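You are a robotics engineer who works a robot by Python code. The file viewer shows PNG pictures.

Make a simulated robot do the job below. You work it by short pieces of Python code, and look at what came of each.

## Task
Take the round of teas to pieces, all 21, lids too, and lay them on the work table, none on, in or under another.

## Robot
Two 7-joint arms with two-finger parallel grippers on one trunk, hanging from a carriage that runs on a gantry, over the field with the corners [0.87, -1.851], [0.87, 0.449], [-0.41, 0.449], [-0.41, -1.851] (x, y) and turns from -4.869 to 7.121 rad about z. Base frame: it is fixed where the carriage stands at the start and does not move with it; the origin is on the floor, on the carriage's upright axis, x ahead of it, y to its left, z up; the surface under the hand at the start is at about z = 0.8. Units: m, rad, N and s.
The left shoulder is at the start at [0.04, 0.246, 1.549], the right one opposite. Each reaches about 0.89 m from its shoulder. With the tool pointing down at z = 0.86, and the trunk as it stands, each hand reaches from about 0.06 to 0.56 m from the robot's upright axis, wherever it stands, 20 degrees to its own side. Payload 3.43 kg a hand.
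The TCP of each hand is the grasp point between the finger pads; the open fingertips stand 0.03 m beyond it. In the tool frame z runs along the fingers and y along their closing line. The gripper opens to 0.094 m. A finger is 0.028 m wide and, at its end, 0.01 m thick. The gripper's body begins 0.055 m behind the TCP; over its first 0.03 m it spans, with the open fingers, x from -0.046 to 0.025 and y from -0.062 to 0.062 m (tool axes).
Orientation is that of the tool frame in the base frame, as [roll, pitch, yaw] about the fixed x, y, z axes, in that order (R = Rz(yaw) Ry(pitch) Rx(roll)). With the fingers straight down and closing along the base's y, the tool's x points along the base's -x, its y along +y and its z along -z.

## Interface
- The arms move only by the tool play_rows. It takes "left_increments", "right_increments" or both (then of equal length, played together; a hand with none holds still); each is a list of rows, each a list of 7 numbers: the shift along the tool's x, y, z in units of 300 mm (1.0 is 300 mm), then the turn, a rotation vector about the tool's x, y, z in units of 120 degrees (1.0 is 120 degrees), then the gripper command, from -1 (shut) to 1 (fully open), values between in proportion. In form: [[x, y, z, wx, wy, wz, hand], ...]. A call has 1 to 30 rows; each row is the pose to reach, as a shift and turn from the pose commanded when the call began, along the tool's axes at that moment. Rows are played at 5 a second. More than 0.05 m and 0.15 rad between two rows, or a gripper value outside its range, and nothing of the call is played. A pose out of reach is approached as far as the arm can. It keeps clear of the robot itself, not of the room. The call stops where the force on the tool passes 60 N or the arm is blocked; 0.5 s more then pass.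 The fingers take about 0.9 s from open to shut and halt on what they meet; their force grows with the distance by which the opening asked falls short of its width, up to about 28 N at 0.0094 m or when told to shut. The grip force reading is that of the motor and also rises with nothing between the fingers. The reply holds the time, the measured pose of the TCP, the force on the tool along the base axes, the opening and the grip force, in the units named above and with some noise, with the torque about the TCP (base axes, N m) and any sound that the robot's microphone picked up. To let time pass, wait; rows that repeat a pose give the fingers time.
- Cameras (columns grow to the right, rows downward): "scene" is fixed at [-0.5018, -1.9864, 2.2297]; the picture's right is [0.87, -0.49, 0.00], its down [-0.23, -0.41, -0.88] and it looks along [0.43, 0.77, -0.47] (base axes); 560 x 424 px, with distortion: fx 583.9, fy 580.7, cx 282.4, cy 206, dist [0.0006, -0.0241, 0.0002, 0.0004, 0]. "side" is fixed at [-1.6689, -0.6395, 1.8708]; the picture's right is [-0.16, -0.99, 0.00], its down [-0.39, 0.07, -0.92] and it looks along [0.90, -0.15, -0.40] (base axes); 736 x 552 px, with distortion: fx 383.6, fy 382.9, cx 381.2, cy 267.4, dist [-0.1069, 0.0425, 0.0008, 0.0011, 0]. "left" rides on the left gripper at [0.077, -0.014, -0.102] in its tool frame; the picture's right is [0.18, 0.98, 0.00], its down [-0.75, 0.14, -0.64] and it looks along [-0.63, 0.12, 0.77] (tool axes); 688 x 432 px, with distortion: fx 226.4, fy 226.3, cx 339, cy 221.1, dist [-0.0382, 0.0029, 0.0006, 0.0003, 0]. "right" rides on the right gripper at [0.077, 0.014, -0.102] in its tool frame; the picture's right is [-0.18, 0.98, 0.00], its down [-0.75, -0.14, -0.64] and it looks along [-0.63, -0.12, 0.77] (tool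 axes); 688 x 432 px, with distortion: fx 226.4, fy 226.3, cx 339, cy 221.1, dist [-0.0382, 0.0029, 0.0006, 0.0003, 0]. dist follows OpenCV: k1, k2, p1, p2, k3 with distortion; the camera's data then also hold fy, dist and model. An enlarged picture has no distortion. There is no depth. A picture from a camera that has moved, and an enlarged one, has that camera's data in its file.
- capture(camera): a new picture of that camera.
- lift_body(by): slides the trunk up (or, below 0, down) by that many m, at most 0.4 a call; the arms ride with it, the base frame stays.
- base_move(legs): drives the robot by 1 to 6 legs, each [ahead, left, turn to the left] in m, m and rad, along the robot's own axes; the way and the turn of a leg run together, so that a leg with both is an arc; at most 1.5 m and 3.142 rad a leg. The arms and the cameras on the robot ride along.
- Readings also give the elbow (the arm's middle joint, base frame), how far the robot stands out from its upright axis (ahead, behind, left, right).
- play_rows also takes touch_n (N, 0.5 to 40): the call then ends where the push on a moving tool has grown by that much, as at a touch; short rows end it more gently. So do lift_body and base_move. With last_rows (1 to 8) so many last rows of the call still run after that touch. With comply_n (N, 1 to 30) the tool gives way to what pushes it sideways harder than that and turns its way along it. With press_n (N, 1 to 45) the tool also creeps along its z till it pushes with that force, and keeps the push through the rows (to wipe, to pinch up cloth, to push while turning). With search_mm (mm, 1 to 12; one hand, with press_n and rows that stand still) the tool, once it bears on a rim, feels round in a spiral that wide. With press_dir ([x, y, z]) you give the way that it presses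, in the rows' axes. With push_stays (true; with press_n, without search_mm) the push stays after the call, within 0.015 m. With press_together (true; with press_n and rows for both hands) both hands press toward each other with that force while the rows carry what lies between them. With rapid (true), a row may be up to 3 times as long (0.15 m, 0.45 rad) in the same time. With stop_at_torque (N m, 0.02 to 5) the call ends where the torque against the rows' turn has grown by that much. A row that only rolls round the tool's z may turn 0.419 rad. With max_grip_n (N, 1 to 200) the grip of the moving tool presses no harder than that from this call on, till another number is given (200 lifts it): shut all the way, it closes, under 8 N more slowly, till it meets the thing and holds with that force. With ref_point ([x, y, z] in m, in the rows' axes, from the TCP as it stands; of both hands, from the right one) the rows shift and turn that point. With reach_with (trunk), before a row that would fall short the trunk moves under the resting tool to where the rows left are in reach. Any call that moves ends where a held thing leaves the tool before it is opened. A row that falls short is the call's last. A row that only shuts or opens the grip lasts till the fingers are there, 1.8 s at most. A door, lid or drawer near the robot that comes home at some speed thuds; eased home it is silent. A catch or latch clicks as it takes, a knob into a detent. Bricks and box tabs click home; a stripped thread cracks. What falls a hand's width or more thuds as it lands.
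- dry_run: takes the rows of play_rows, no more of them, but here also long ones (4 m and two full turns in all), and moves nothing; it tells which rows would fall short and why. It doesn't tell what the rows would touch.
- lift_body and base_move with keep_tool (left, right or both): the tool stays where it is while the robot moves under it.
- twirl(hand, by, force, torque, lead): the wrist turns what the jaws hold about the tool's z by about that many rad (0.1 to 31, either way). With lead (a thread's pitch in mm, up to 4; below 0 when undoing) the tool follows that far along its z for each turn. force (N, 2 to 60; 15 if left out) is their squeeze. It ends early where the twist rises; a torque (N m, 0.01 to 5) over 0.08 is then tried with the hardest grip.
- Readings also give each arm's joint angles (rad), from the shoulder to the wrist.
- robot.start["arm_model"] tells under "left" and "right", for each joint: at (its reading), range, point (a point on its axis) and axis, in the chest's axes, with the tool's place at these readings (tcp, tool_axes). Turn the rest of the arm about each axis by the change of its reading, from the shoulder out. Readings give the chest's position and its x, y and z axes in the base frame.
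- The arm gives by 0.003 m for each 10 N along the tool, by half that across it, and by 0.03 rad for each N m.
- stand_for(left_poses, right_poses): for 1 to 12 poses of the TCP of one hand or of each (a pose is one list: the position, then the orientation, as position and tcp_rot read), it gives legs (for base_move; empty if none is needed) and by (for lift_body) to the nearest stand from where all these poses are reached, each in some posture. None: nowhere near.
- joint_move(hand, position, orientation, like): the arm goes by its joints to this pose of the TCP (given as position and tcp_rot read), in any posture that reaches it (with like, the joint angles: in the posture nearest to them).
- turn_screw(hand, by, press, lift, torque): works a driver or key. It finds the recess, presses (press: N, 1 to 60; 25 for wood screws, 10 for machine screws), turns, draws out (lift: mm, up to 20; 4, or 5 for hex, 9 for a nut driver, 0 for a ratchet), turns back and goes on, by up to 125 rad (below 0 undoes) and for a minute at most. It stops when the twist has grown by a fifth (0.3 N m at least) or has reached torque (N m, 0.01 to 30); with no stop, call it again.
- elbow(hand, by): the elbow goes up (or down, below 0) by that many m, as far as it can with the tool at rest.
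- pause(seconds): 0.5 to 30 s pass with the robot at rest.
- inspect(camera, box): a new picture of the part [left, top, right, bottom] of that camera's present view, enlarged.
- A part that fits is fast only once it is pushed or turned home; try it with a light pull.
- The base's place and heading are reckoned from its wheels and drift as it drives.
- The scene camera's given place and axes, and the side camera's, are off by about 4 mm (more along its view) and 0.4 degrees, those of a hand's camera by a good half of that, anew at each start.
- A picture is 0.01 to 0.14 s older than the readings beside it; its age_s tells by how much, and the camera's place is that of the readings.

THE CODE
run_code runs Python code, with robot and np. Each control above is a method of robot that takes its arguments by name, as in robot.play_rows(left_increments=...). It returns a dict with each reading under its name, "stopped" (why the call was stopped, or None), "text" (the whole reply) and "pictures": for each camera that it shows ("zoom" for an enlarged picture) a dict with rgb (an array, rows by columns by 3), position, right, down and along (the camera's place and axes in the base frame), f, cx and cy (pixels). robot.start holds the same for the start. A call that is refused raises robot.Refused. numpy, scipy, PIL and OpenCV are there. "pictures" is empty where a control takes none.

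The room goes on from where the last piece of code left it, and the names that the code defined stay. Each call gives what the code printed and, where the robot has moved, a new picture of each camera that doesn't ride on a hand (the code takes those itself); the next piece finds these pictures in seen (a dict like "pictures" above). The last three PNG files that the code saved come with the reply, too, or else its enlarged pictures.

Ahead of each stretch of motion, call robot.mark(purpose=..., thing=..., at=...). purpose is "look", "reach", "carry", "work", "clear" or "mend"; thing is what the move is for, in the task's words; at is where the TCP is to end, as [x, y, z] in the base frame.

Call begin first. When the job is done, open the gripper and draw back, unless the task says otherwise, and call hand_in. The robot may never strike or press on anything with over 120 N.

Request:
begin()

```text
The code runs in /workdir/runs/start0.
time: 0.0
left_position: [0.5813, 0.245, 1.1312]
left_tcp_rot: [3.142, 0.0, -3.141]
left_ft_force: [1.1, -0.8, -0.3]
left_wrist_torque: [-0.01, 0.01, -0.04]
left_gripper_width: 0.0939
left_grip_force: 0.0
left_joint angles: [0.494, -0.031, 0.098, 1.325, -0.3, -1.824, 0.22]
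left_elbow: [0.2283, 0.2421, 1.2671]
right_position: [0.5787, -0.128, 1.0423]
right_tcp_rot: [-3.141, -0.001, 3.141]
right_ft_force: [0.0, 0.2, -0.4]
right_wrist_torque: [-0.01, 0.0, -0.02]
right_gripper_width: 0.0936
right_grip_force: 0.0
right_joint angles: [0.492, -0.108, -0.199, 1.059, 0.08, -1.562, 0.145]
right_elbow: [0.2275, -0.202, 1.2687]
trunk travel left (down, up): [-0.702, 0.079]
robot x, y, heading: [-0.0002, 0.0003, -0.002]
stands out: [0.629, 0.094, 0.308, 0.309]
chest position: [0.0001, -0.0005, 1.5484]
chest axes: [[1.0, 0.0, 0.0], [0.0, 1.0, 0.0], [0.0, 0.0, 1.0]]
at 0 s; pictures: scene, side
```

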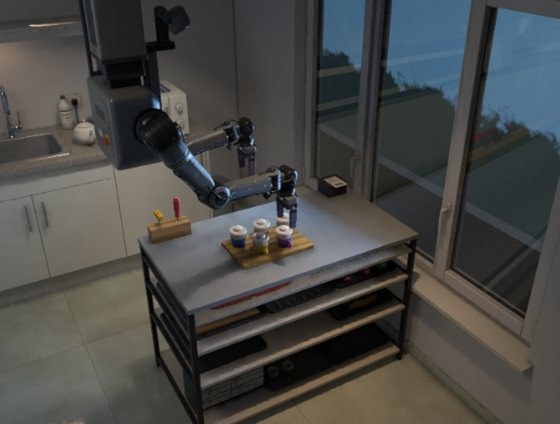

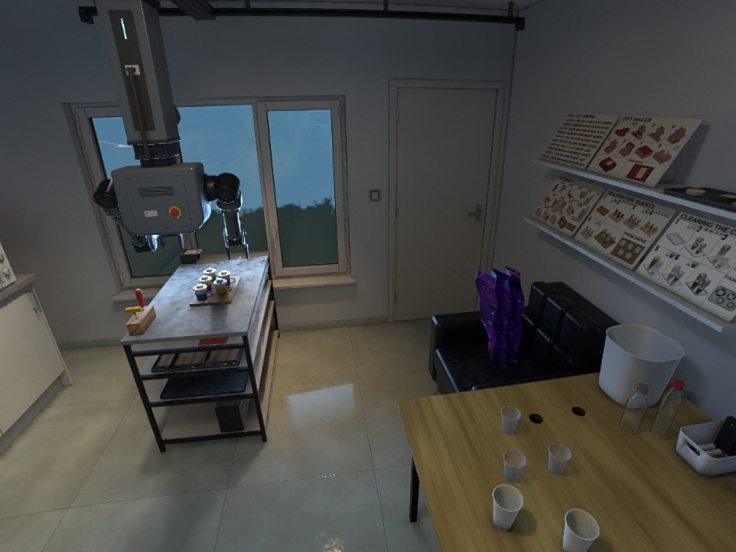

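```python
from PIL import Image
import cv2, json
def save(p,name,scale=1):
    im=Image.fromarray(np.asarray(p['rgb']).astype(np.uint8))
    if scale!=1: im=im.resize((int(im.width*scale),int(im.height*scale)),Image.LANCZOS)
    im.save(name)
print(robot.start.keys())
print(robot.start['arm_model'])
r=robot.inspect(camera='scene',box=[215,195,325,278]); z1=r['pictures']['zoom']; save(z1,'z1.png')
print({k:v for k,v in z1.items() if k!='rgb'}, z1['rgb'].shape)
r=robot.capture(camera='left'); L0=r['pictures']['left']; save(L0,'l.png',1.5)
r=robot.capture(camera='right'); R0=r['pictures']['right']; save(R0,'r.png',1.5)
print({k:v for k,v in R0.items() if k!='rgb'})
```

```text
dict_keys(['stopped', 'text', 'time', 'left_position', 'left_tcp_rot', 'left_ft_force', 'left_wrist_torque', 'left_gripper_width', 'left_grip_force', 'left_joint angles', 'left_elbow', 'right_position', 'right_tcp_rot', 'right_ft_force', 'right_wrist_torque', 'right_gripper_width', 'right_grip_force', 'right_joint angles', 'right_elbow', 'trunk travel left (down, up)', 'robot x, y, heading', 'stands out', 'chest position', 'chest axes', 'pictures', 'arm_model'])
{'left': {'at': [0.49323, -0.03142, 0.09826, 1.32401, -0.3002, -1.82387, 0.21974], 'range': [[-1.15192, 2.96706], [-0.40143, 2.56563], [-2.56563, 2.56563], [0.03491, 2.51327], [-1.46608, 1.46608], [-2.00713, 2.00713], [-3.00197, 3.00197]], 'point': [[0.04, 0.1732, 0.0], [0.04, 0.2462, 0.0], [0.0881, 0.243, -0.0895], [0.2278, 0.2386, -0.2836], [0.5091, 0.2616, -0.2462], [0.583, 0.2451, -0.2266], [0.583, 0.2451, -0.2816]], 'axis': [[0.0, -1.0, 0.0], [0.8808, 0.0, 0.4734], [-0.4732, 0.0315, 0.8804], [0.0715, -0.9947, 0.074], [-0.2444, 0.0544, 0.9682], [-0.2177, -0.976, 0.0], [0.0, -0.0001, 1.0]], 'slides': [False, False, False, False, False, False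, False], 'tcp': [0.583, 0.2451, -0.4166], 'tool_axes': [[-1.0, -0.0004, 0.0], [-0.0004, 1.0, 0.0001], [0.0, 0.0001, -1.0]]}, 'right': {'at': [0.49236, -0.10838, -0.19862, 1.05872, 0.08081, -1.56172, 0.14521], 'range': [[-1.15192, 2.96706], [-0.40143, 2.56563], [-2.56563, 2.56563], [0.03491, 2.51327], [-1.46608, 1.46608], [-2.00713, 2.00713], [-3.00197, 3.00197]], 'point': [[0.04, -0.1732, 0.0], [0.04, -0.2462, 0.0], [0.0878, -0.2352, -0.089], [0.2259, -0.2034, -0.2817], [0.5015, -0.14, -0.3155], [0.5788, -0.1287, -0.3162], [0.5788, -0.1287, -0.3712]], 'axis': [[0.0, -1.0, 0.0], [-0.8812, 0.0, -0.4727], [0.47, 0.1082, -0.876], [0.2241, -0.9746, -0.0002], [-0.0087, -0.0018, -1.0], [0.1447, -0.9895, 0.0005], [0.0002, -0.0005, -1.0]], 'slides': [False, False, False, False, False, False, False], 'tcp': [0.5788, -0.1288, -0.5062], 'tool_axes': [[-1.0, -0.0001, -0.0002], [-0.0001, 1.0, -0.0005], [0.0002, -0.0005, -1.0]]}}
{'position': array([-0.5018, -1.9864,  2.2297]), 'right': array([ 0.8724, -0.4888,  0.    ]), 'down': array([-0.2284, -0.4076, -0.8841]), 'along': array([ 0.4322,  0.7713, -0.4673]), 'f': 2938.0, 'cx': 342.3, 'cy': 55.5, 'age_s': 0.117} (420, 560, 3)
{'position': array([ 0.5026, -0.1148,  1.144 ]), 'right': array([0.1844, 0.9828, 0.0013]), 'down': array([ 0.7526, -0.1421,  0.643 ]), 'along': array([ 0.6322, -0.1176, -0.7658]), 'f': 226.4, 'cx': 339.0, 'cy': 221.1, 'fy': 226.3, 'dist': array([-0.0382,  0.0029,  0.0006,  0.0003,  0.    ]), 'model': 'radial', 'age_s': 0.114}
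at 0 s; pictures: z1.png, l.png, r.png
```

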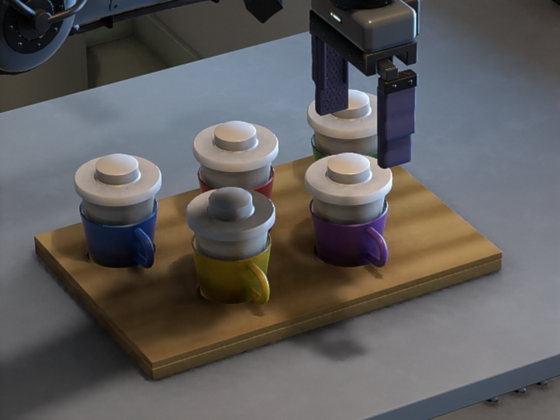

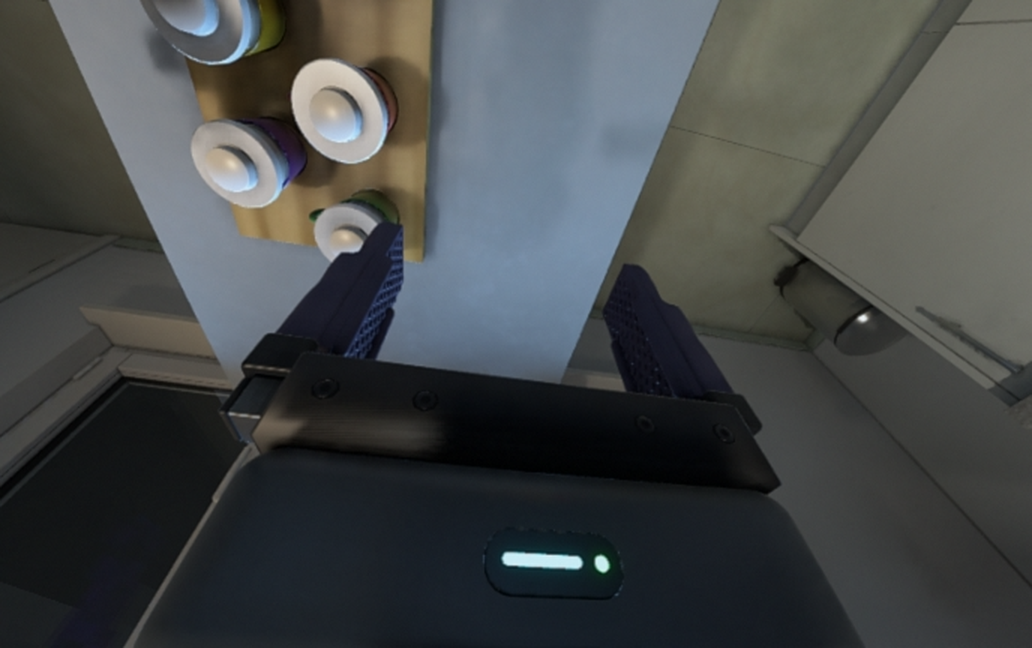

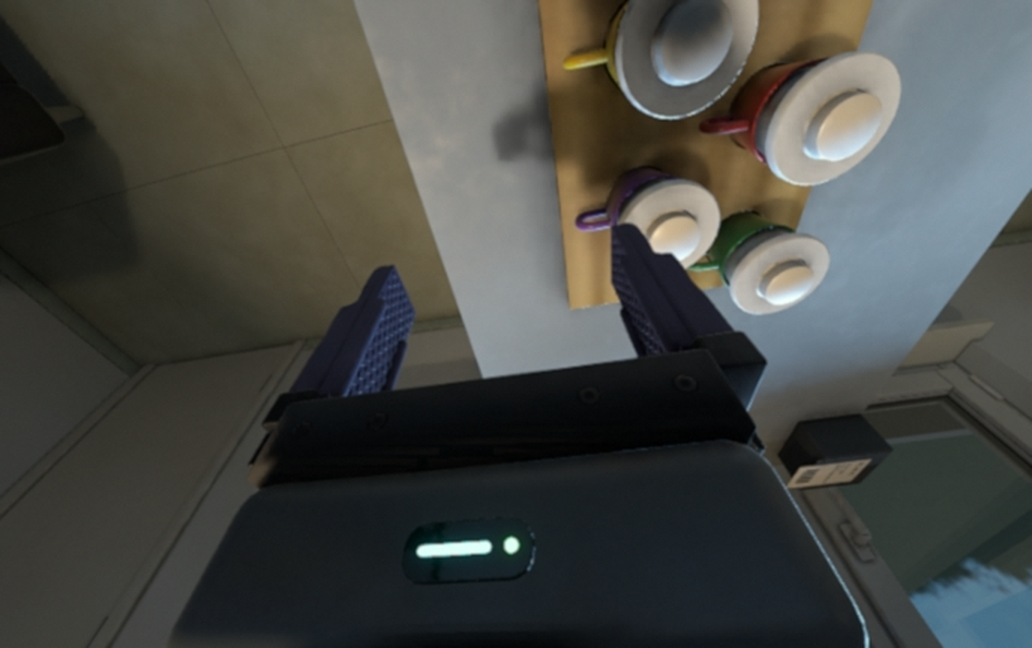

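```python
r=robot.inspect(camera='scene',box=[225,218,277,257]); z2=r['pictures']['zoom']; save(z2,'z1.png',1.7)
r=robot.inspect(camera='side',box=[180,258,250,311]); z3=r['pictures']['zoom']; save(z3,'z2.png',1.4)
r=robot.inspect(camera='right',box=[350,0,620,220]); z4=r['pictures']['zoom']; save(z4,'z3.png',1.5)
print(z2['rgb'].shape,z3['rgb'].shape,z4['rgb'].shape)
```

```text
(420, 560, 3) (550, 736, 3) (433, 688, 3)
at 0 s; pictures: z1.png, z2.png, z3.png
```

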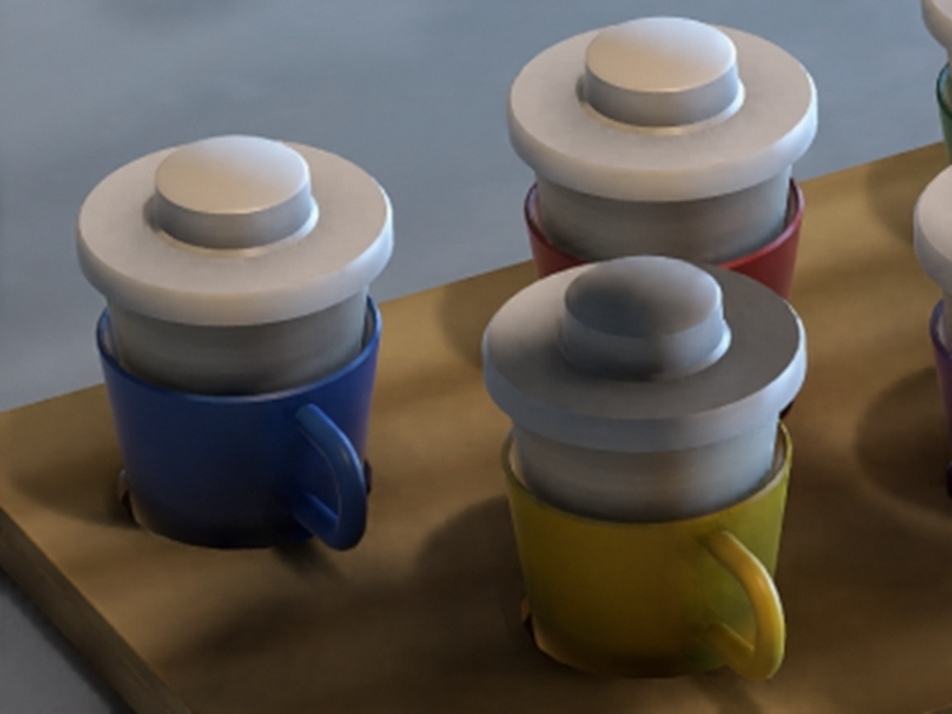

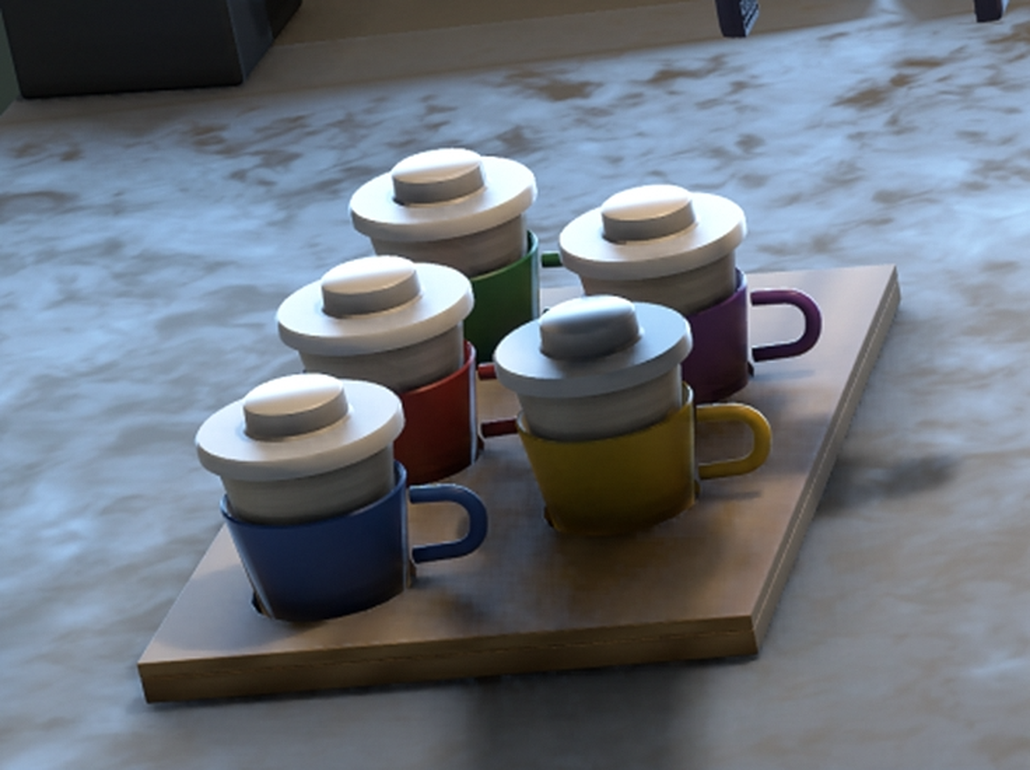

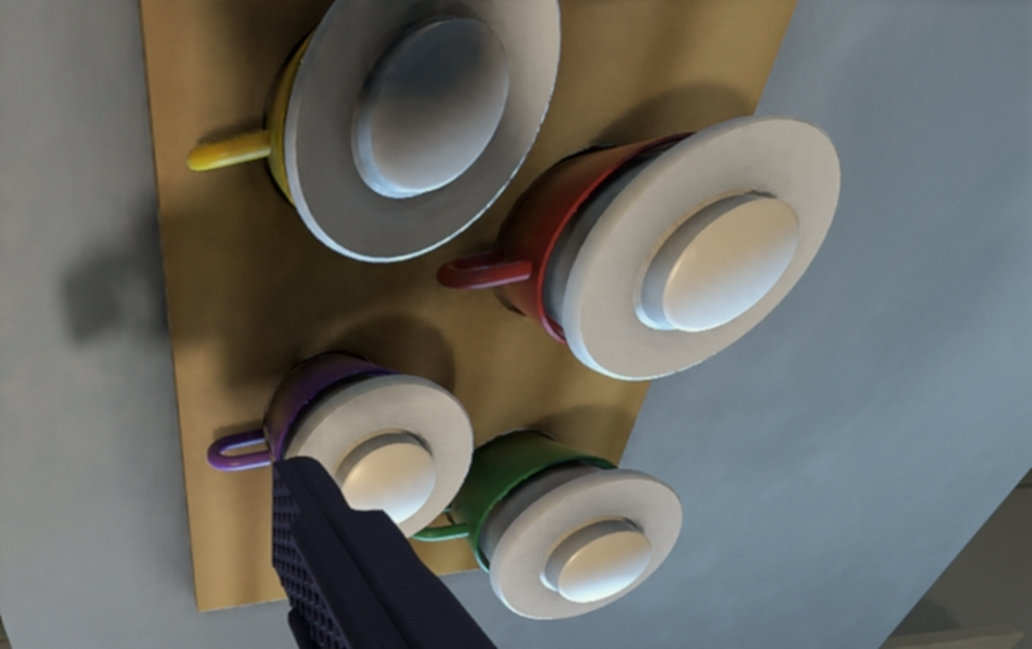

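```python
from scipy.spatial.transform import Rotation as Rot
from scipy.optimize import least_squares
def camK(p):
    return np.array([[p['f'],0,p['cx']],[0,p.get('fy',p['f']),p['cy']],[0,0,1.]]), np.array(p.get('dist',np.zeros(5)),float)
def camR(p): return np.array([p['right'],p['down'],p['along']],float)
def proj(p,P):
    P=np.atleast_2d(np.array(P,float)); K,d=camK(p)
    Q=(P-p['position'])@camR(p).T
    uv,_=cv2.projectPoints(Q.reshape(-1,1,3),np.zeros(3),np.zeros(3),K,d)
    return uv.reshape(-1,2)
def ray(p,uv):
    K,d=camK(p)
    n=cv2.undistortPointsIter(np.array(uv,float).reshape(-1,1,2),K,d,None,None,(3,50,1e-9)).reshape(-1,2)
    v=np.c_[n,np.ones(len(n))]@camR(p)
    return v/np.linalg.norm(v,axis=1,keepdims=True)
def onz(p,uv,z):
    v=ray(p,uv); t=(z-p['position'][2])/v[:,2]
    return p['position']+v*t[:,None]
def tri(obs):
    A=np.zeros((3,3));b=np.zeros(3)
    for p,uv in obs:
        v=ray(p,uv)[0]; M=np.eye(3)-np.outer(v,v); A+=M;b+=M@p['position']
    X=np.linalg.solve(A,b)
    return X,[float(np.linalg.norm(np.cross(X-p['position'],ray(p,uv)[0]))) for p,uv in obs]
np.set_printoptions(precision=4,suppress=True,linewidth=150)
S0=robot.start['pictures']['scene']; D0=robot.start['pictures']['side']
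r=robot.inspect(camera='scene',box=[130,160,430,330]); zt1=r['pictures']['zoom']; save(zt1,'z1.png',2)
r=robot.inspect(camera='side',box=[110,240,290,375]); zt2=r['pictures']['zoom']; save(zt2,'z2.png',1.4)
print(zt1['rgb'].shape,zt2['rgb'].shape)
```

```text
(420, 560, 3) (550, 736, 3)
at 0 s; pictures: z1.png, z2.png
```

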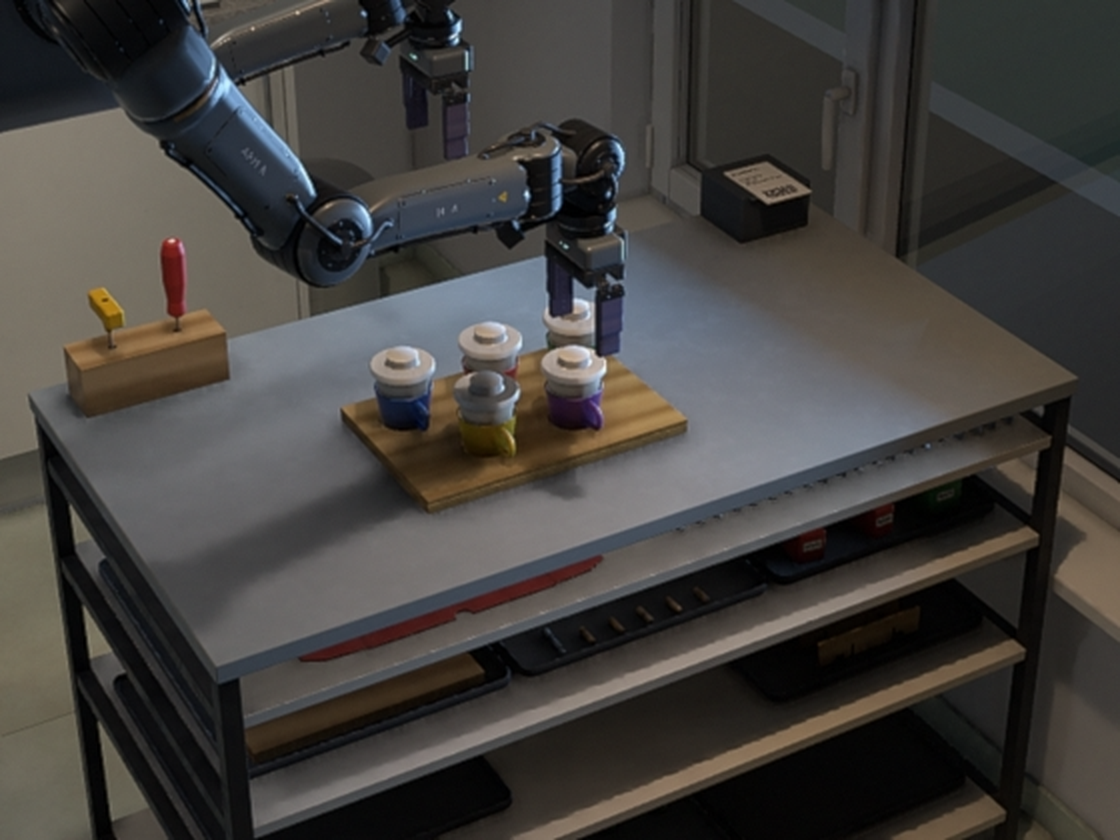

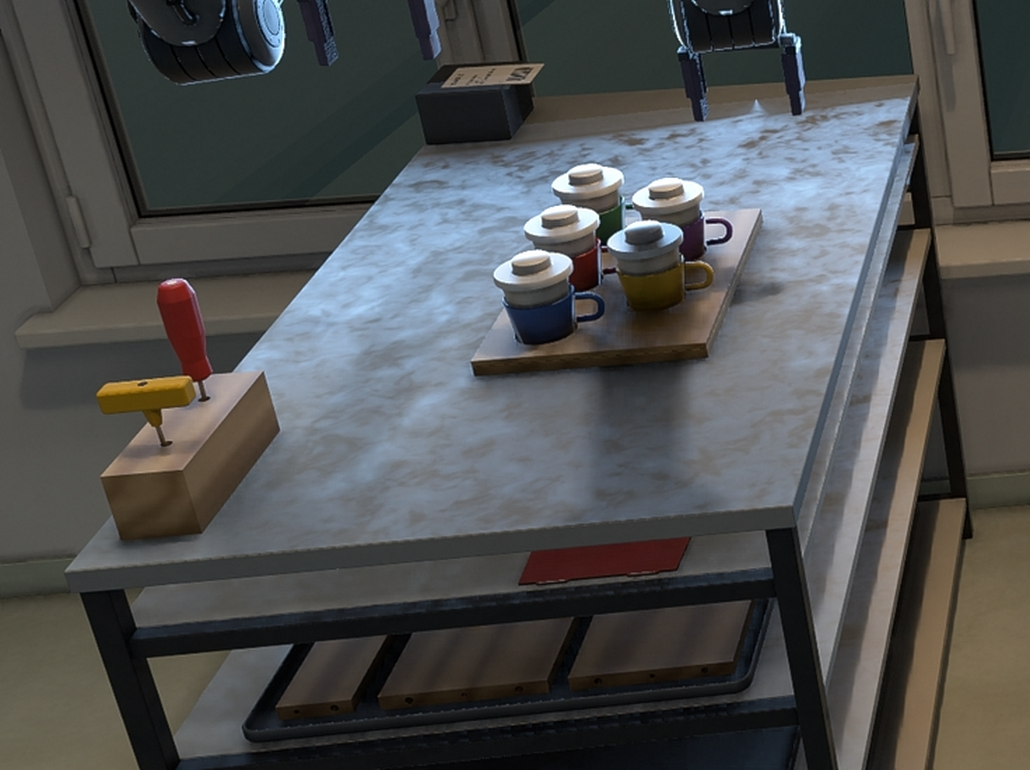

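```python
def U(u,v,s): return ((u+.5)/s-.5,(v+.5)/s-.5)
for n,a,b in [('near-right',(218,668),(795,508)),('near-left',(29,397),(66,572)),('far-right',(1077,379),(917,76)),
              ('tray nr top',(428,502),(708,343)),('tray nl top',(341,409),(472,360)),('tray fr top',(687,421),(761,209)),('tray nr bot',(429,513),(708,357))]:
    print(n,tri([(zt1,U(*a,2)),(zt2,U(*b,1.4))]))
# knobs: z1 (scale1), z3 (1.4), L0,R0 (1.5)
kn={'blue':[(z1,(118,164)),(z3,U(294,394,1.4))],
    'yellow':[(z1,(230,197)),(z3,U(589,316,1.4)),(z4,U(440,104,1.5))],
    'red':[(z1,(235,132)),(z3,U(369,275,1.4)),(z4,U(731,263,1.5)),(L0,U(334,116,1.5))],
    'purple':[(z1,(349,163)),(z3,U(647,203,1.4)),(z4,U(392,483,1.5)),(L0,U(228,171,1.5))],
    'green':[(z3,U(437,166,1.4)),(z4,U(603,565,1.5)),(L0,U(346,240,1.5))]}
for k,o in kn.items(): print(k,tri(o), tri(o[-2:])[0])
for n,uv in [('box1',(742,241)),('box2',(808,223)),('box3',(702,214)),('blk1',(88,417)),('blk2',(229,378)),('blk3',(69,393))]:
    print(n,onz(zt1,U(*uv,2),0.8))
```

```text
near-right (array([ 0.0648, -0.2252,  0.7999]), [0.005959235567118513, 0.005959235567118883])
near-left (array([0.0558, 0.4041, 0.8031]), [0.004022201100794075, 0.004022201100794356])
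far-right (array([ 1.2319, -0.2175,  0.8015]), [0.01152433393041537, 0.01152433393041538])
tray nr top (array([ 0.3746, -0.0906,  0.8249]), [0.007576754677860596, 0.007576754677860766])
tray nl top (array([0.3716, 0.1463, 0.8259]), [0.006151213325136248, 0.006151213325136069])
tray fr top (array([ 0.7273, -0.0859,  0.8237]), [0.008488438942179875, 0.008488438942179754])
tray nr bot (array([ 0.3768, -0.0873,  0.807 ]), [0.0077159491731939225, 0.0077159491731940595])
blue (array([0.4314, 0.0879, 0.914 ]), [0.007839019545260364, 0.00783901954526088]) [0.4314 0.0879 0.914 ]
yellow (array([ 0.5049, -0.0085,  0.907 ]), [0.013379673790976848, 0.008545456182077308, 0.008963240040153125]) [ 0.5136 -0.0093  0.8962]
red (array([0.5664, 0.0948, 0.9063]), [0.014746069371984048, 0.008442860620134215, 0.007252407751303096, 0.005259247884489584]) [0.5724 0.0919 0.9041]
purple (array([ 0.6257, -0.008 ,  0.9091]), [0.01279892526271357, 0.010426915288777644, 0.005949774622155964, 0.006124876423133373]) [ 0.6323 -0.0108  0.907 ]
green (array([0.6899, 0.0909, 0.9005]), [0.004062037577930885, 0.004461731940817368, 0.0025700332709661902]) [0.6889 0.0897 0.9051]
box1 [[1.0879 0.3402 0.8   ]]
box2 [[1.2045 0.3416 0.8   ]]
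box3 [[1.0847 0.4429 0.8   ]]
blk1 [[0.1093 0.3336 0.8   ]]
blk2 [[0.2981 0.3373 0.8   ]]
blk3 [[0.1068 0.4016 0.8   ]]
at 0 s; pictures: none, as the robot has not moved
```

```python
zl=robot.inspect(camera='left',box=[90,0,330,190])['pictures']['zoom']; save(zl,'z1.png',1.6)
zr=robot.inspect(camera='right',box=[450,20,610,135])['pictures']['zoom']; save(zr,'z2.png',1.6)
zs=robot.inspect(camera='side',box=[190,280,218,303])['pictures']['zoom']; save(zs,'z3.png',1.2)
```

```text
at 0 s; pictures: z1.png, z2.png, z3.png
```

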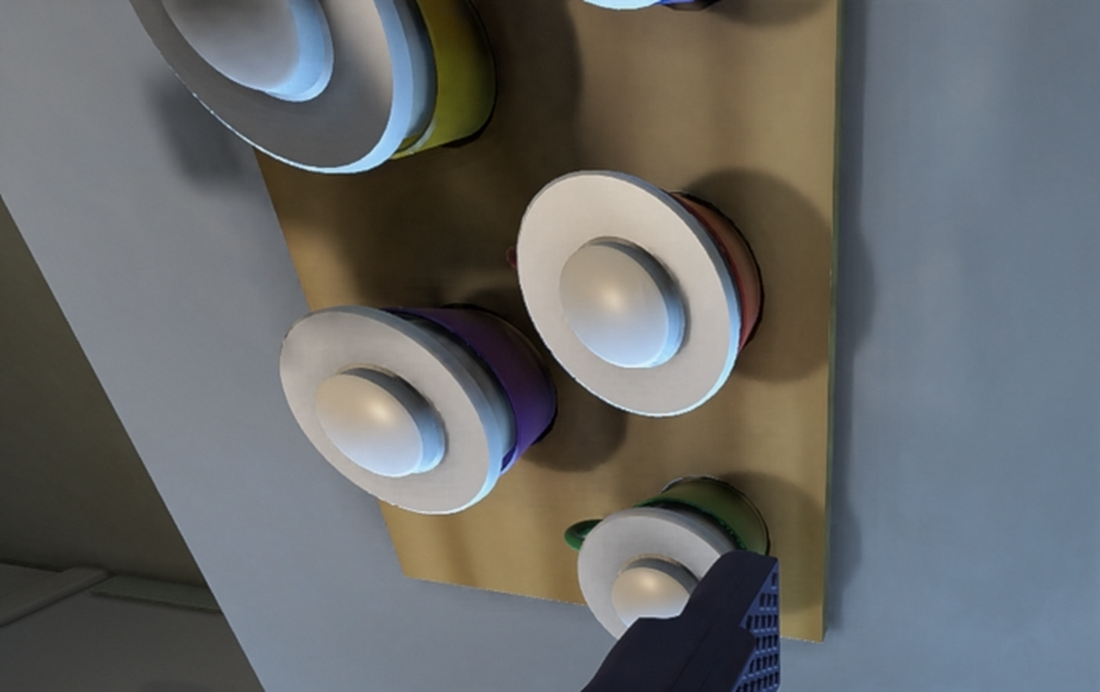

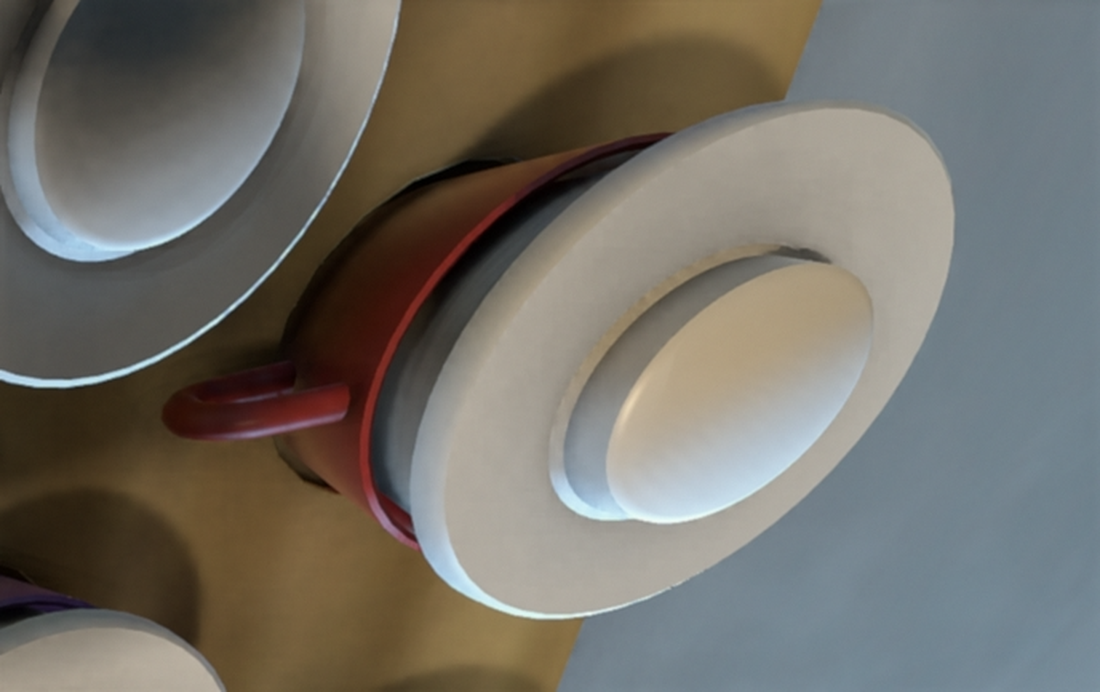

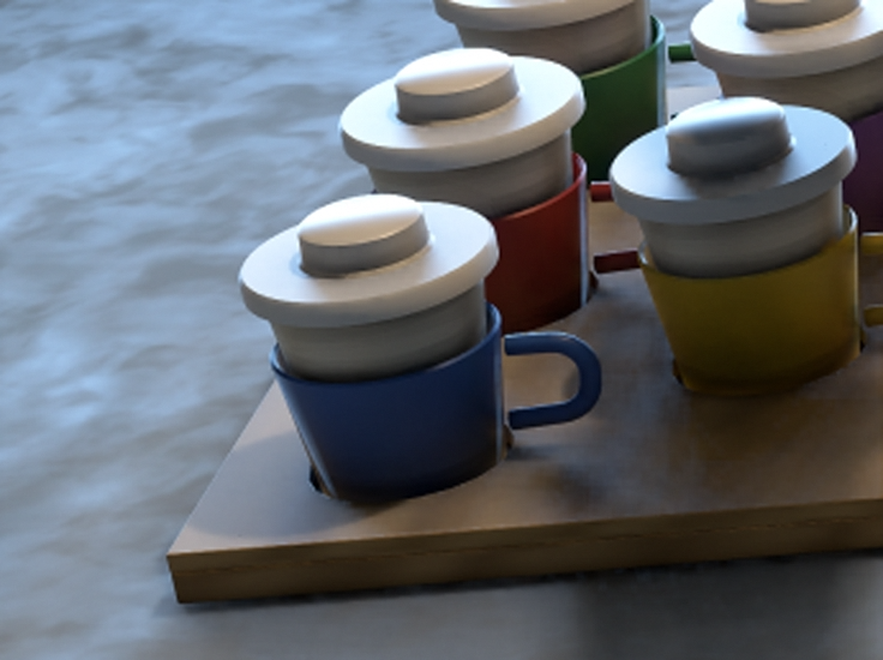

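```python
def fitc(obs,x0,fix={}):
    names=['x','y','z','r']; free=[i for i in range(4) if names[i] not in fix]
    def full(q):
        v=np.array(x0,float)
        for k,a in fix.items(): v[names.index(k)]=a
        v[free]=q; return v
    def res(q):
        v=full(q); out=[]
        for p,s,pts in obs:
            P=onz(p,[U(u,w,s) for u,w in pts],v[2]); out+=list(np.hypot(P[:,0]-v[0],P[:,1]-v[1])-v[3])
        return np.array(out)
    o=least_squares(res,np.array(x0,float)[free]); return full(o.x),round(float(np.std(o.fun)),4)
ringR=[(950,200),(900,118),(850,108),(780,118),(700,153),(620,205),(540,285),(480,370),(447,460),(447,520),(475,580),(540,611),(620,602),(700,572),(800,500),(880,415),(930,325),(950,260)]
knobR=[(873,320),(860,282),(820,263),(760,272),(700,308),(650,360),(615,425),(608,470),(625,508),(670,521),(730,506),(800,455),(850,390)]
ringL=[(517,255),(530,205),(580,173),(640,183),(690,225),(720,280),(731,335),(715,390),(670,414),(610,400),(560,360),(528,305)]
knobL=[(561,290),(572,258),(600,244),(635,255),(662,290),(671,325),(660,355),(632,367),(595,355),(570,325)]
print('red ring',fitc([(zr,1.6,ringR),(zl,1.6,ringL)],[.57,.09,.89,.036]))
print('red knob',fitc([(zr,1.6,knobR),(zl,1.6,knobL)],[.57,.09,.9,.018]))
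pr=[(280,370),(295,328),(335,311),(400,325),(455,375),(488,440),(485,485),(450,511),(390,503),(330,460),(292,410)]
prR=[(290,445),(315,408),(360,382),(410,378),(450,398),(472,440),(465,480),(435,520)]
print('purple ring',fitc([(zl,1.6,pr),(z4,1.5,prR)],[.63,0,.89,.036]))
def circ(c,z,r,n=72):
    a=np.linspace(0,2*np.pi,n); return np.c_[c[0]+r*np.cos(a),c[1]+r*np.sin(a),np.full(n,z)]
def overlay(p,curves,name,s=1.6,gain=1):
    im=cv2.resize(np.clip(np.asarray(p['rgb']).astype(float)*gain,0,255).astype(np.uint8),None,fx=s,fy=s,interpolation=cv2.INTER_CUBIC)
    cols=[(255,0,0),(0,255,0),(0,255,255),(255,0,255),(255,255,0),(255,128,0)]
    for i,c in enumerate(curves):
        uv=(proj(p,c)+.5)*s-.5
        for u,v in uv:
            if abs(u)<5000 and abs(v)<5000: cv2.circle(im,(int(round(u)),int(round(v))),1,cols[i%6],-1)
    Image.fromarray(im).save(name)
# tray corners by hand cams
print(tri([(zl,U(404,575,1.6)),(z4,U(199,611,1.5))]))
```

```text
red ring (array([0.5734, 0.0914, 0.8933, 0.0382]), 0.001)
red knob (array([0.5734, 0.0915, 0.9044, 0.0192]), 0.0008)
purple ring (array([ 0.6334, -0.0132,  0.8923,  0.0396]), 0.0012)
(array([ 0.7493, -0.0858,  0.8189]), [0.0001957974363943584, 0.00019579743639467842])
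at 0 s; pictures: none, as the robot has not moved
```

```python
gR=[(502,560),(520,518),(570,482),(625,471),(668,486),(681,520),(665,562),(620,600),(560,617),(515,606)]
gL=[(579,565),(592,530),(630,511),(680,517),(715,545),(590,607),(615,637)]
print('green',fitc([(z4,1.5,gR),(zl,1.6,gL)],[.69,.09,.893,.038]))
yR=[(300,190),(296,130),(305,60),(330,10),(560,20),(550,90),(520,160),(460,230),(390,260),(330,238)]
yL=[(133,3),(170,65),(230,128),(300,165),(350,166),(385,130),(393,70),(378,10)]
print('yellow',fitc([(z4,1.5,yR),(zl,1.6,yL)],[.51,-.01,.893,.038]))
for n,o in [('green',[(z4,1.5,gR)]),('yel',[(z4,1.5,yR)]),('pur',[(z4,1.5,prR)]),('red',[(zr,1.6,ringR)]),('greenL',[(zl,1.6,gL)]),('yelL',[(zl,1.6,yL)]),('purL',[(zl,1.6,pr)]),('redL',[(zl,1.6,ringL)])]:
    print(n,fitc(o,[.6,.05,.893,.038],fix={'z':.893}))
print(onz(zl,[U(823,641,1.6),U(836,10,1.6),U(404,575,1.6),U(256,152,1.6)],0.819))
print(onz(z4,[U(199,611,1.5),U(141,5,1.5),U(795,5,1.5),U(620,462,1.5)],0.819))
```

```text
green (array([0.6932, 0.0917, 0.8911, 0.0401]), 0.0017)
yellow (array([ 0.5131, -0.0127,  0.8942,  0.0383]), 0.0007)
green (array([0.6914, 0.0902, 0.893 , 0.04  ]), 0.0021)
yel (array([ 0.5137, -0.0123,  0.893 ,  0.0387]), 0.0007)
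pur (array([-319.9058,  232.4799,    0.893 ,  395.9594]), 0.016)
red (array([0.5742, 0.0916, 0.893 , 0.0378]), 0.0003)
greenL (array([-399.2634, -448.6462,    0.893 ,  601.0876]), 0.0146)
yelL (array([283.426 ,  48.9607,   0.893 , 287.1019]), 0.0147)
purL (array([ 0.6332, -0.0128,  0.893 ,  0.0389]), 0.0006)
redL (array([0.5721, 0.0913, 0.893 , 0.0389]), 0.0004)
[[ 0.7476  0.1552  0.819 ]
 [ 0.4723  0.1538  0.819 ]
 [ 0.7495 -0.0859  0.819 ]
 [ 0.5594 -0.0855  0.819 ]]
[[ 0.749  -0.0858  0.819 ]
 [ 0.4681 -0.0879  0.819 ]
 [ 0.5125  0.1493  0.819 ]
 [ 0.69    0.1502  0.819 ]]
at 0 s; pictures: none, as the robot has not moved
```

```python
C={'blue':np.array([.453,.091]),'red':np.array([.573,.0914]),'green':np.array([.693,.0918]),'yellow':np.array([.5132,-.0125]),'purple':np.array([.6332,-.0125])}
def corr(p,q):
    R=Rot.from_rotvec(q[:3]).as_matrix(); o=dict(p)
    for k in ('right','down','along'): o[k]=R@np.array(p[k])
    o['position']=np.array(p['position'])+q[3:6]; return o
def calib(obs):
    def res(q):
        out=[]
        for p,uv,X in obs:
            pc=corr(p,q); v=ray(pc,uv)[0]; out+=list(np.cross(np.array(X)-pc['position'],v)/0.001)
        return np.r_[out,q[:3]/0.007,q[3:]/0.004]
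    o=least_squares(res,np.zeros(6)); return o.x,o.fun[:-6].std()
K3=lambda k:[*C[k],.9055]
qs,e=calib([(z1,(118,164),K3('blue')),(z1,(230,197),K3('yellow')),(z1,(235,132),K3('red')),(z1,(349,163),K3('purple')),
            (z2,U(232,176,1.7),K3('blue')),(z2,U(661,55,1.7),K3('red')),(z2,U(643,296,1.7),K3('yellow')),(z1,(502,253),[.749,-.086,.819])]); print(qs,e)
qd,e=calib([(z3,U(294,394,1.4),K3('blue')),(z3,U(589,316,1.4),K3('yellow')),(z3,U(369,275,1.4),K3('red')),(z3,U(647,203,1.4),K3('purple')),(z3,U(437,166,1.4),K3('green')),(z3,U(895,264,1.4),[.749,-.086,.819])]); print(qd,e)
cs=lambda p:corr(p,qs); cd=lambda p:corr(p,qd)
for n,a,b in [('near-right',(218,668),(795,508)),('near-left',(29,397),(66,572)),('far-right',(1077,379),(917,76)),
              ('tray nr top',(428,502),(708,343)),('tray nl top',(341,409),(472,360)),('tray fr top',(687,421),(761,209)),('tray nr bot',(429,513),(708,357))]:
    print(n,tri([(cs(zt1),U(*a,2)),(cd(zt2),U(*b,1.4))]))
for n,uv in [('box1',(742,241)),('box2',(808,223)),('box3',(702,214)),('blk1',(88,417)),('blk2',(229,378)),('blk3',(69,393))]:
    print(n,onz(cs(zt1),U(*uv,2),0.8))
cur=[]
for z,r in [(.893,.0385),(.884,.0385),(.9045,.019),(.863,.0345),(.819,.030)]:
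    cur.append(np.vstack([circ(C[k],z,r) for k in C]))
overlay(cs(z2),cur,'z1.png',1.7); overlay(cd(z3),cur,'z2.png',1.4); overlay(zr,cur,'z3.png',1.5)
```

```text
[-0.0035 -0.0007 -0.0064  0.0017  0.0005 -0.0026] 0.7258621836452294
[-0.0018 -0.0044  0.0002 -0.0006  0.0002 -0.0002] 0.36359199600457526
near-right (array([ 0.0824, -0.2258,  0.7923]), [2.399082429324574e-05, 2.399082429318925e-05])
near-left (array([0.0787, 0.4123, 0.79  ]), [0.0026839402010589396, 0.0026839402010591334])
far-right (array([ 1.2577, -0.2195,  0.7953]), [0.00111833980835937, 0.001118339808359206])
tray nr top (array([ 0.3949, -0.0903,  0.8171]), [0.00019404639169987183, 0.00019404639169998903])
tray nl top (array([0.3941, 0.1497, 0.8162]), [0.0014838215477202862, 0.0014838215477202983])
tray fr top (array([ 0.7499, -0.0861,  0.8164]), [0.00023666364807198312, 0.00023666364807218895])
tray nr bot (array([ 0.3972, -0.087 ,  0.799 ]), [0.0003444272666918164, 0.00034442726669147133])
box1 [[1.0945 0.3096 0.8   ]]
box2 [[1.2104 0.3104 0.8   ]]
box3 [[1.0916 0.4111 0.8   ]]
blk1 [[0.1223 0.3083 0.8   ]]
blk2 [[0.3098 0.311  0.8   ]]
blk3 [[0.12   0.3755 0.8   ]]
at 0 s; pictures: z1.png, z2.png, z3.png
```

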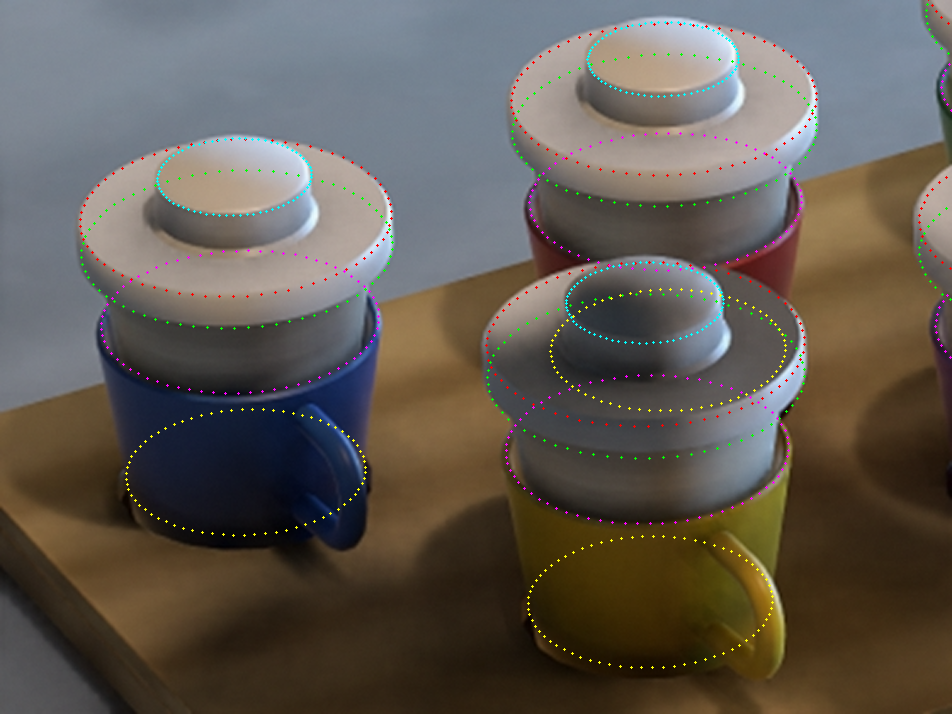

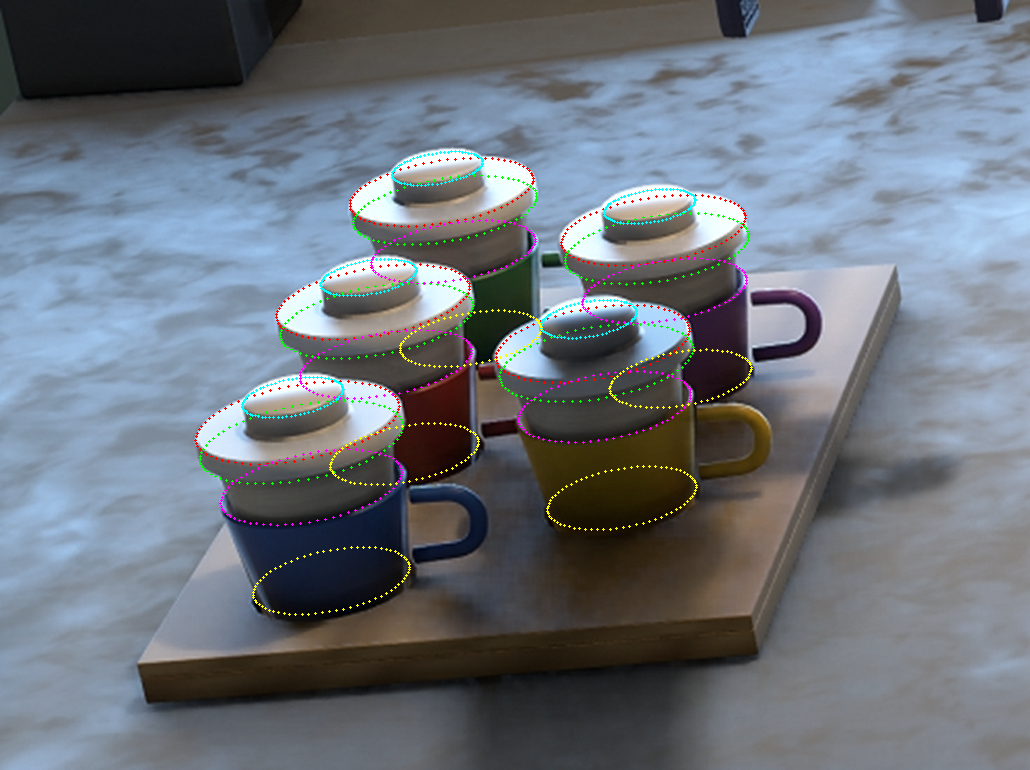

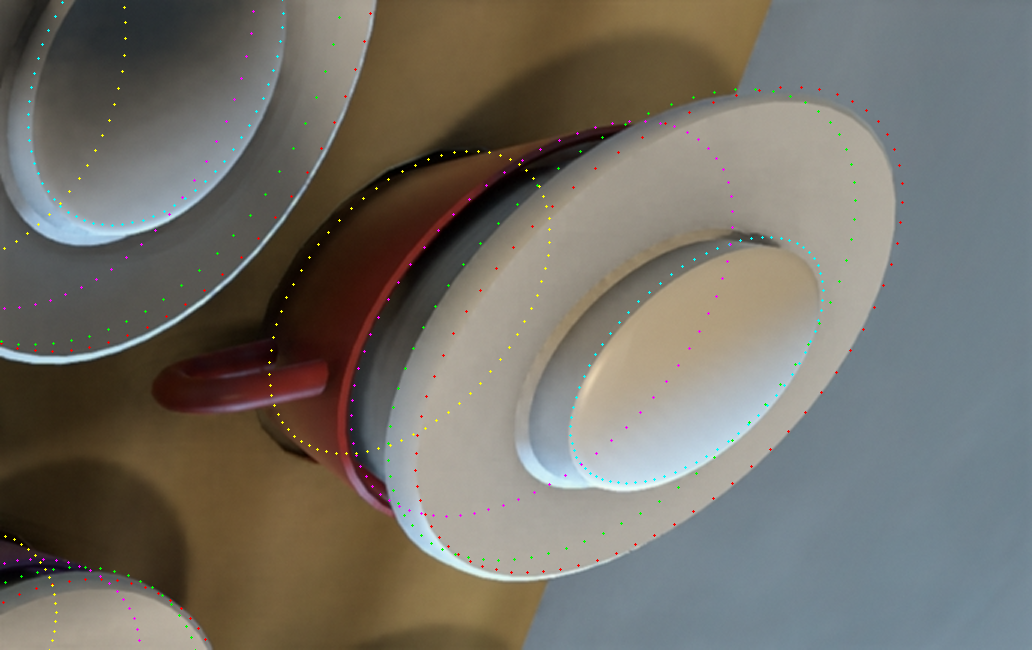

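```python
AM=robot.start['arm_model']
def fk(h,q):
    m=AM[h]; R=np.eye(3); t=np.zeros(3); pts=[]
    for i in range(7):
        p=np.array(m['point'][i]); a=np.array(m['axis'][i]); a=a/np.linalg.norm(a)
        pts.append(R@p+t)
        Ri=Rot.from_rotvec(a*(q[i]-m['at'][i])).as_matrix()
        t=t+R@(p-Ri@p); R=R@Ri
    return R@np.array(m['tcp'])+t, R@np.array(m['tool_axes']).T, np.array(pts)
def Rdown(yaw): # yaw=0: tool x along -x, y along +y
    return Rot.from_euler('z',yaw).as_matrix()@np.diag([-1.,1,-1])
def ik(h,P,Rt,chest,q0=None):
    m=AM[h]; lo,hi=np.array(m['range']).T; qa=np.array(m['at']); q0=qa if q0 is None else q0
    def res(q):
        p,R,_=fk(h,q)
        return np.r_[(p+chest-P)*100,Rot.from_matrix(R@Rt.T).as_rotvec()*30,(q-qa)*0.05]
    o=least_squares(res,np.clip(q0,lo+.06,hi-.06),bounds=(lo+.05,hi-.05))
    p,R,pts=fk(h,o.x)
    return np.linalg.norm(p+chest-P),o.x,pts+chest
for chest in [np.array([.25,.07,1.43]),np.array([.2,.06,1.40])]:
  print(chest)
  for h,P in [('left',(.693,.092,.87)),('left',(.453,.091,.87)),('left',(.453,.091,1.02)),('left',(.83,.215,.84)),('left',(.83,.325,.84)),('left',(.38,.215,.84)),('left',(.33,.1,.84)),('left',(.82,.1,.84)),
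            ('right',(.633,-.0125,.87)),('right',(.83,-.155,.84)),('right',(.33,-.155,.84)),('right',(.33,-.03,.84)),('right',(.82,-.04,.84))]:
    e,q,pts=ik(h,np.array(P),Rdown(0),chest); print(h,P,round(e,4),q.round(2),pts[3].round(2))
print(tri([(cs(zt1),U(173,240,2)),(cd(zt2),U(175,281,1.4))]))
print(onz(cs(S0),[(118,168)],1.3), tri([(cs(S0),(114,167)),(cd(D0),(201,229))]))
```

```text
[0.25 0.07 1.43]
left (0.693, 0.092, 0.87) 0.0 [ 0.19 -0.1  -0.49  1.32 -0.08 -1.53  0.58] [0.38 0.27 1.11]
left (0.453, 0.091, 0.87) 0.0 [-0.2   0.27 -0.92  1.88  0.   -1.55  0.94] [0.24 0.38 1.1 ]
left (0.453, 0.091, 1.02) 0.0025 [-0.18  0.24 -0.92  2.27 -0.   -1.96  0.94] [0.25 0.37 1.1 ]
left (0.83, 0.215, 0.84) 0.0 [ 0.58 -0.08 -0.18  0.69 -0.1  -1.27  0.29] [0.5  0.28 1.17]
left (0.83, 0.325, 0.84) 0.0 [ 0.54  0.05 -0.02  0.76 -0.19 -1.3   0.17] [0.49 0.33 1.16]
left (0.38, 0.215, 0.84) 0.0 [-0.58  0.47 -0.68  2.03  0.18 -1.29  0.62] [0.14 0.45 1.16]
left (0.33, 0.1, 0.84) 0.0 [-0.14  0.46 -1.39  1.9   0.38 -1.41  1.04] [0.25 0.44 1.12]
left (0.82, 0.1, 0.84) 0.0 [ 0.71 -0.26 -0.29  0.4  -0.   -1.16  0.39] [0.53 0.22 1.2 ]
right (0.633, -0.0125, 0.87) 0.0 [-0.03  0.02 -0.48  1.61  0.18 -1.57  0.3 ] [ 0.31 -0.17  1.09]
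right (0.83, -0.155, 0.84) 0.0 [ 0.54 -0.02 -0.04  0.77 -0.02 -1.31  0.06] [ 0.49 -0.17  1.15]
right (0.33, -0.155, 0.84) 0.0 [-0.98  0.16 -0.17  2.1   0.12 -1.11  0.13] [ 0.03 -0.23  1.22]
right (0.33, -0.03, 0.84) 0.0 [-0.47  0.48 -1.07  1.98  0.74 -1.27  0.4 ] [ 0.16 -0.31  1.14]
right (0.82, -0.04, 0.84) 0.0 [ 0.56 -0.15 -0.2   0.71  0.07 -1.28  0.18] [ 0.49 -0.12  1.16]
[0.2  0.06 1.4 ]
left (0.693, 0.092, 0.87) 0.0 [ 0.31 -0.13 -0.4   1.24 -0.12 -1.57  0.54] [0.37 0.25 1.09]
left (0.453, 0.091, 0.87) 0.0 [-0.2   0.18 -0.73  1.91 -0.12 -1.64  0.87] [0.19 0.34 1.07]
left (0.453, 0.091, 1.02) 0.0166 [-0.17  0.17 -0.78  2.26 -0.   -1.96  0.79] [0.2  0.34 1.06]
left (0.83, 0.215, 0.84) 0.0 [ 0.88 -0.11 -0.11  0.25 -0.03 -1.14  0.18] [0.52 0.26 1.21]
left (0.83, 0.325, 0.84) 0.0 [ 0.79  0.04 -0.01  0.43 -0.12 -1.22  0.09] [0.5  0.32 1.18]
left (0.38, 0.215, 0.84) 0.0 [-0.58  0.35 -0.46  2.09 -0.08 -1.42  0.64] [0.09 0.41 1.11]
left (0.33, 0.1, 0.84) 0.0 [-0.21  0.45 -1.13  1.99  0.09 -1.5   1.09] [0.19 0.43 1.09]
left (0.82, 0.1, 0.84) 0.012 [ 0.91 -0.27 -0.21  0.18  0.   -1.09  0.34] [0.51 0.21 1.22]
right (0.633, -0.0125, 0.87) 0.0 [ 0.1  -0.04 -0.45  1.53  0.16 -1.64  0.29] [ 0.3  -0.16  1.07]
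right (0.83, -0.155, 0.84) 0.0 [ 0.79 -0.04 -0.04  0.43 -0.01 -1.22  0.07] [ 0.5  -0.17  1.18]
right (0.33, -0.155, 0.84) 0.0 [-0.87  0.2  -0.22  2.17  0.15 -1.28  0.15] [ 0.01 -0.25  1.16]
right (0.33, -0.03, 0.84) 0.0 [-0.34  0.51 -1.05  2.06  0.47 -1.44  0.65] [ 0.15 -0.33  1.1 ]
right (0.82, -0.04, 0.84) 0.0005 [ 0.91 -0.2  -0.15  0.18  0.   -1.1   0.25] [ 0.52 -0.12  1.22]
(array([0.2654, 0.349 , 0.992 ]), [0.0003254732311475099, 0.00032547323114775226])
[[-0.0335  0.1104  1.3   ]] (array([-0.1045, -0.1501,  1.4158]), [0.005426486937881917, 0.005426486937882011])
at 0 s; pictures: none, as the robot has not moved
```

```python
last=dict(robot.start)
def upd(r,show=True):
    global last
    last={**last,**r}
    if show:
        print('t',r['time'],'stopped',r['stopped'],'chest',r.get('chest position'))
        for h in ('left','right'):
            print(' ',h,r[h+'_position'],r[h+'_tcp_rot'],'F',r[h+'_ft_force'],'w',r[h+'_gripper_width'],'g',r[h+'_grip_force'],'elb',r[h+'_elbow'])
    return r
robot.mark(purpose='reach',thing='lid of the red tea',at=[0.573,0.091,0.926])
r=upd(robot.base_move(legs=[[0.28,0.05,0]],keep_tool='both')); print(r['text'])
```

```text
t 0.5 stopped None chest [0.0001, -0.0005, 1.5484]
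  left [0.5812, 0.2451, 1.1311] [3.142, 0.0, -3.141] F [-0.4, 0.5, 0.1] w 0.0939 g 0.1 elb [0.2283, 0.2421, 1.2671]
  right [0.5787, -0.1279, 1.0423] [-3.141, -0.001, 3.141] F [-0.1, -0.1, -0.3] w 0.0936 g 0.1 elb [0.2275, -0.202, 1.2687]
time: 0.5
left_position: [0.5812, 0.2451, 1.1311]
left_tcp_rot: [3.142, 0.0, -3.141]
left_ft_force: [-0.4, 0.5, 0.1]
left_wrist_torque: [0.0, -0.03, -0.04]
left_gripper_width: 0.0939
left_grip_force: 0.1
left_joint angles: [0.492, -0.031, 0.098, 1.325, -0.3, -1.824, 0.22]
left_elbow: [0.2283, 0.2421, 1.2671]
right_position: [0.5787, -0.1279, 1.0423]
right_tcp_rot: [-3.141, -0.001, 3.141]
right_ft_force: [-0.1, -0.1, -0.3]
right_wrist_torque: [-0.01, 0.0, 0.01]
right_gripper_width: 0.0936
right_grip_force: 0.1
right_joint angles: [0.492, -0.108, -0.199, 1.059, 0.08, -1.562, 0.145]
right_elbow: [0.2275, -0.202, 1.2687]
trunk travel left (down, up): [-0.702, 0.079]
robot x, y, heading: [-0.0002, 0.0003, -0.002]
stands out: [0.629, 0.094, 0.308, 0.309]
chest position: [0.0001, -0.0005, 1.5484]
chest axes: [[1.0, 0.0, 0.0], [0.0, 1.0, 0.0], [0.0, 0.0, 1.0]]
cut short: leg 1
at 1 s; pictures: scene, side
```

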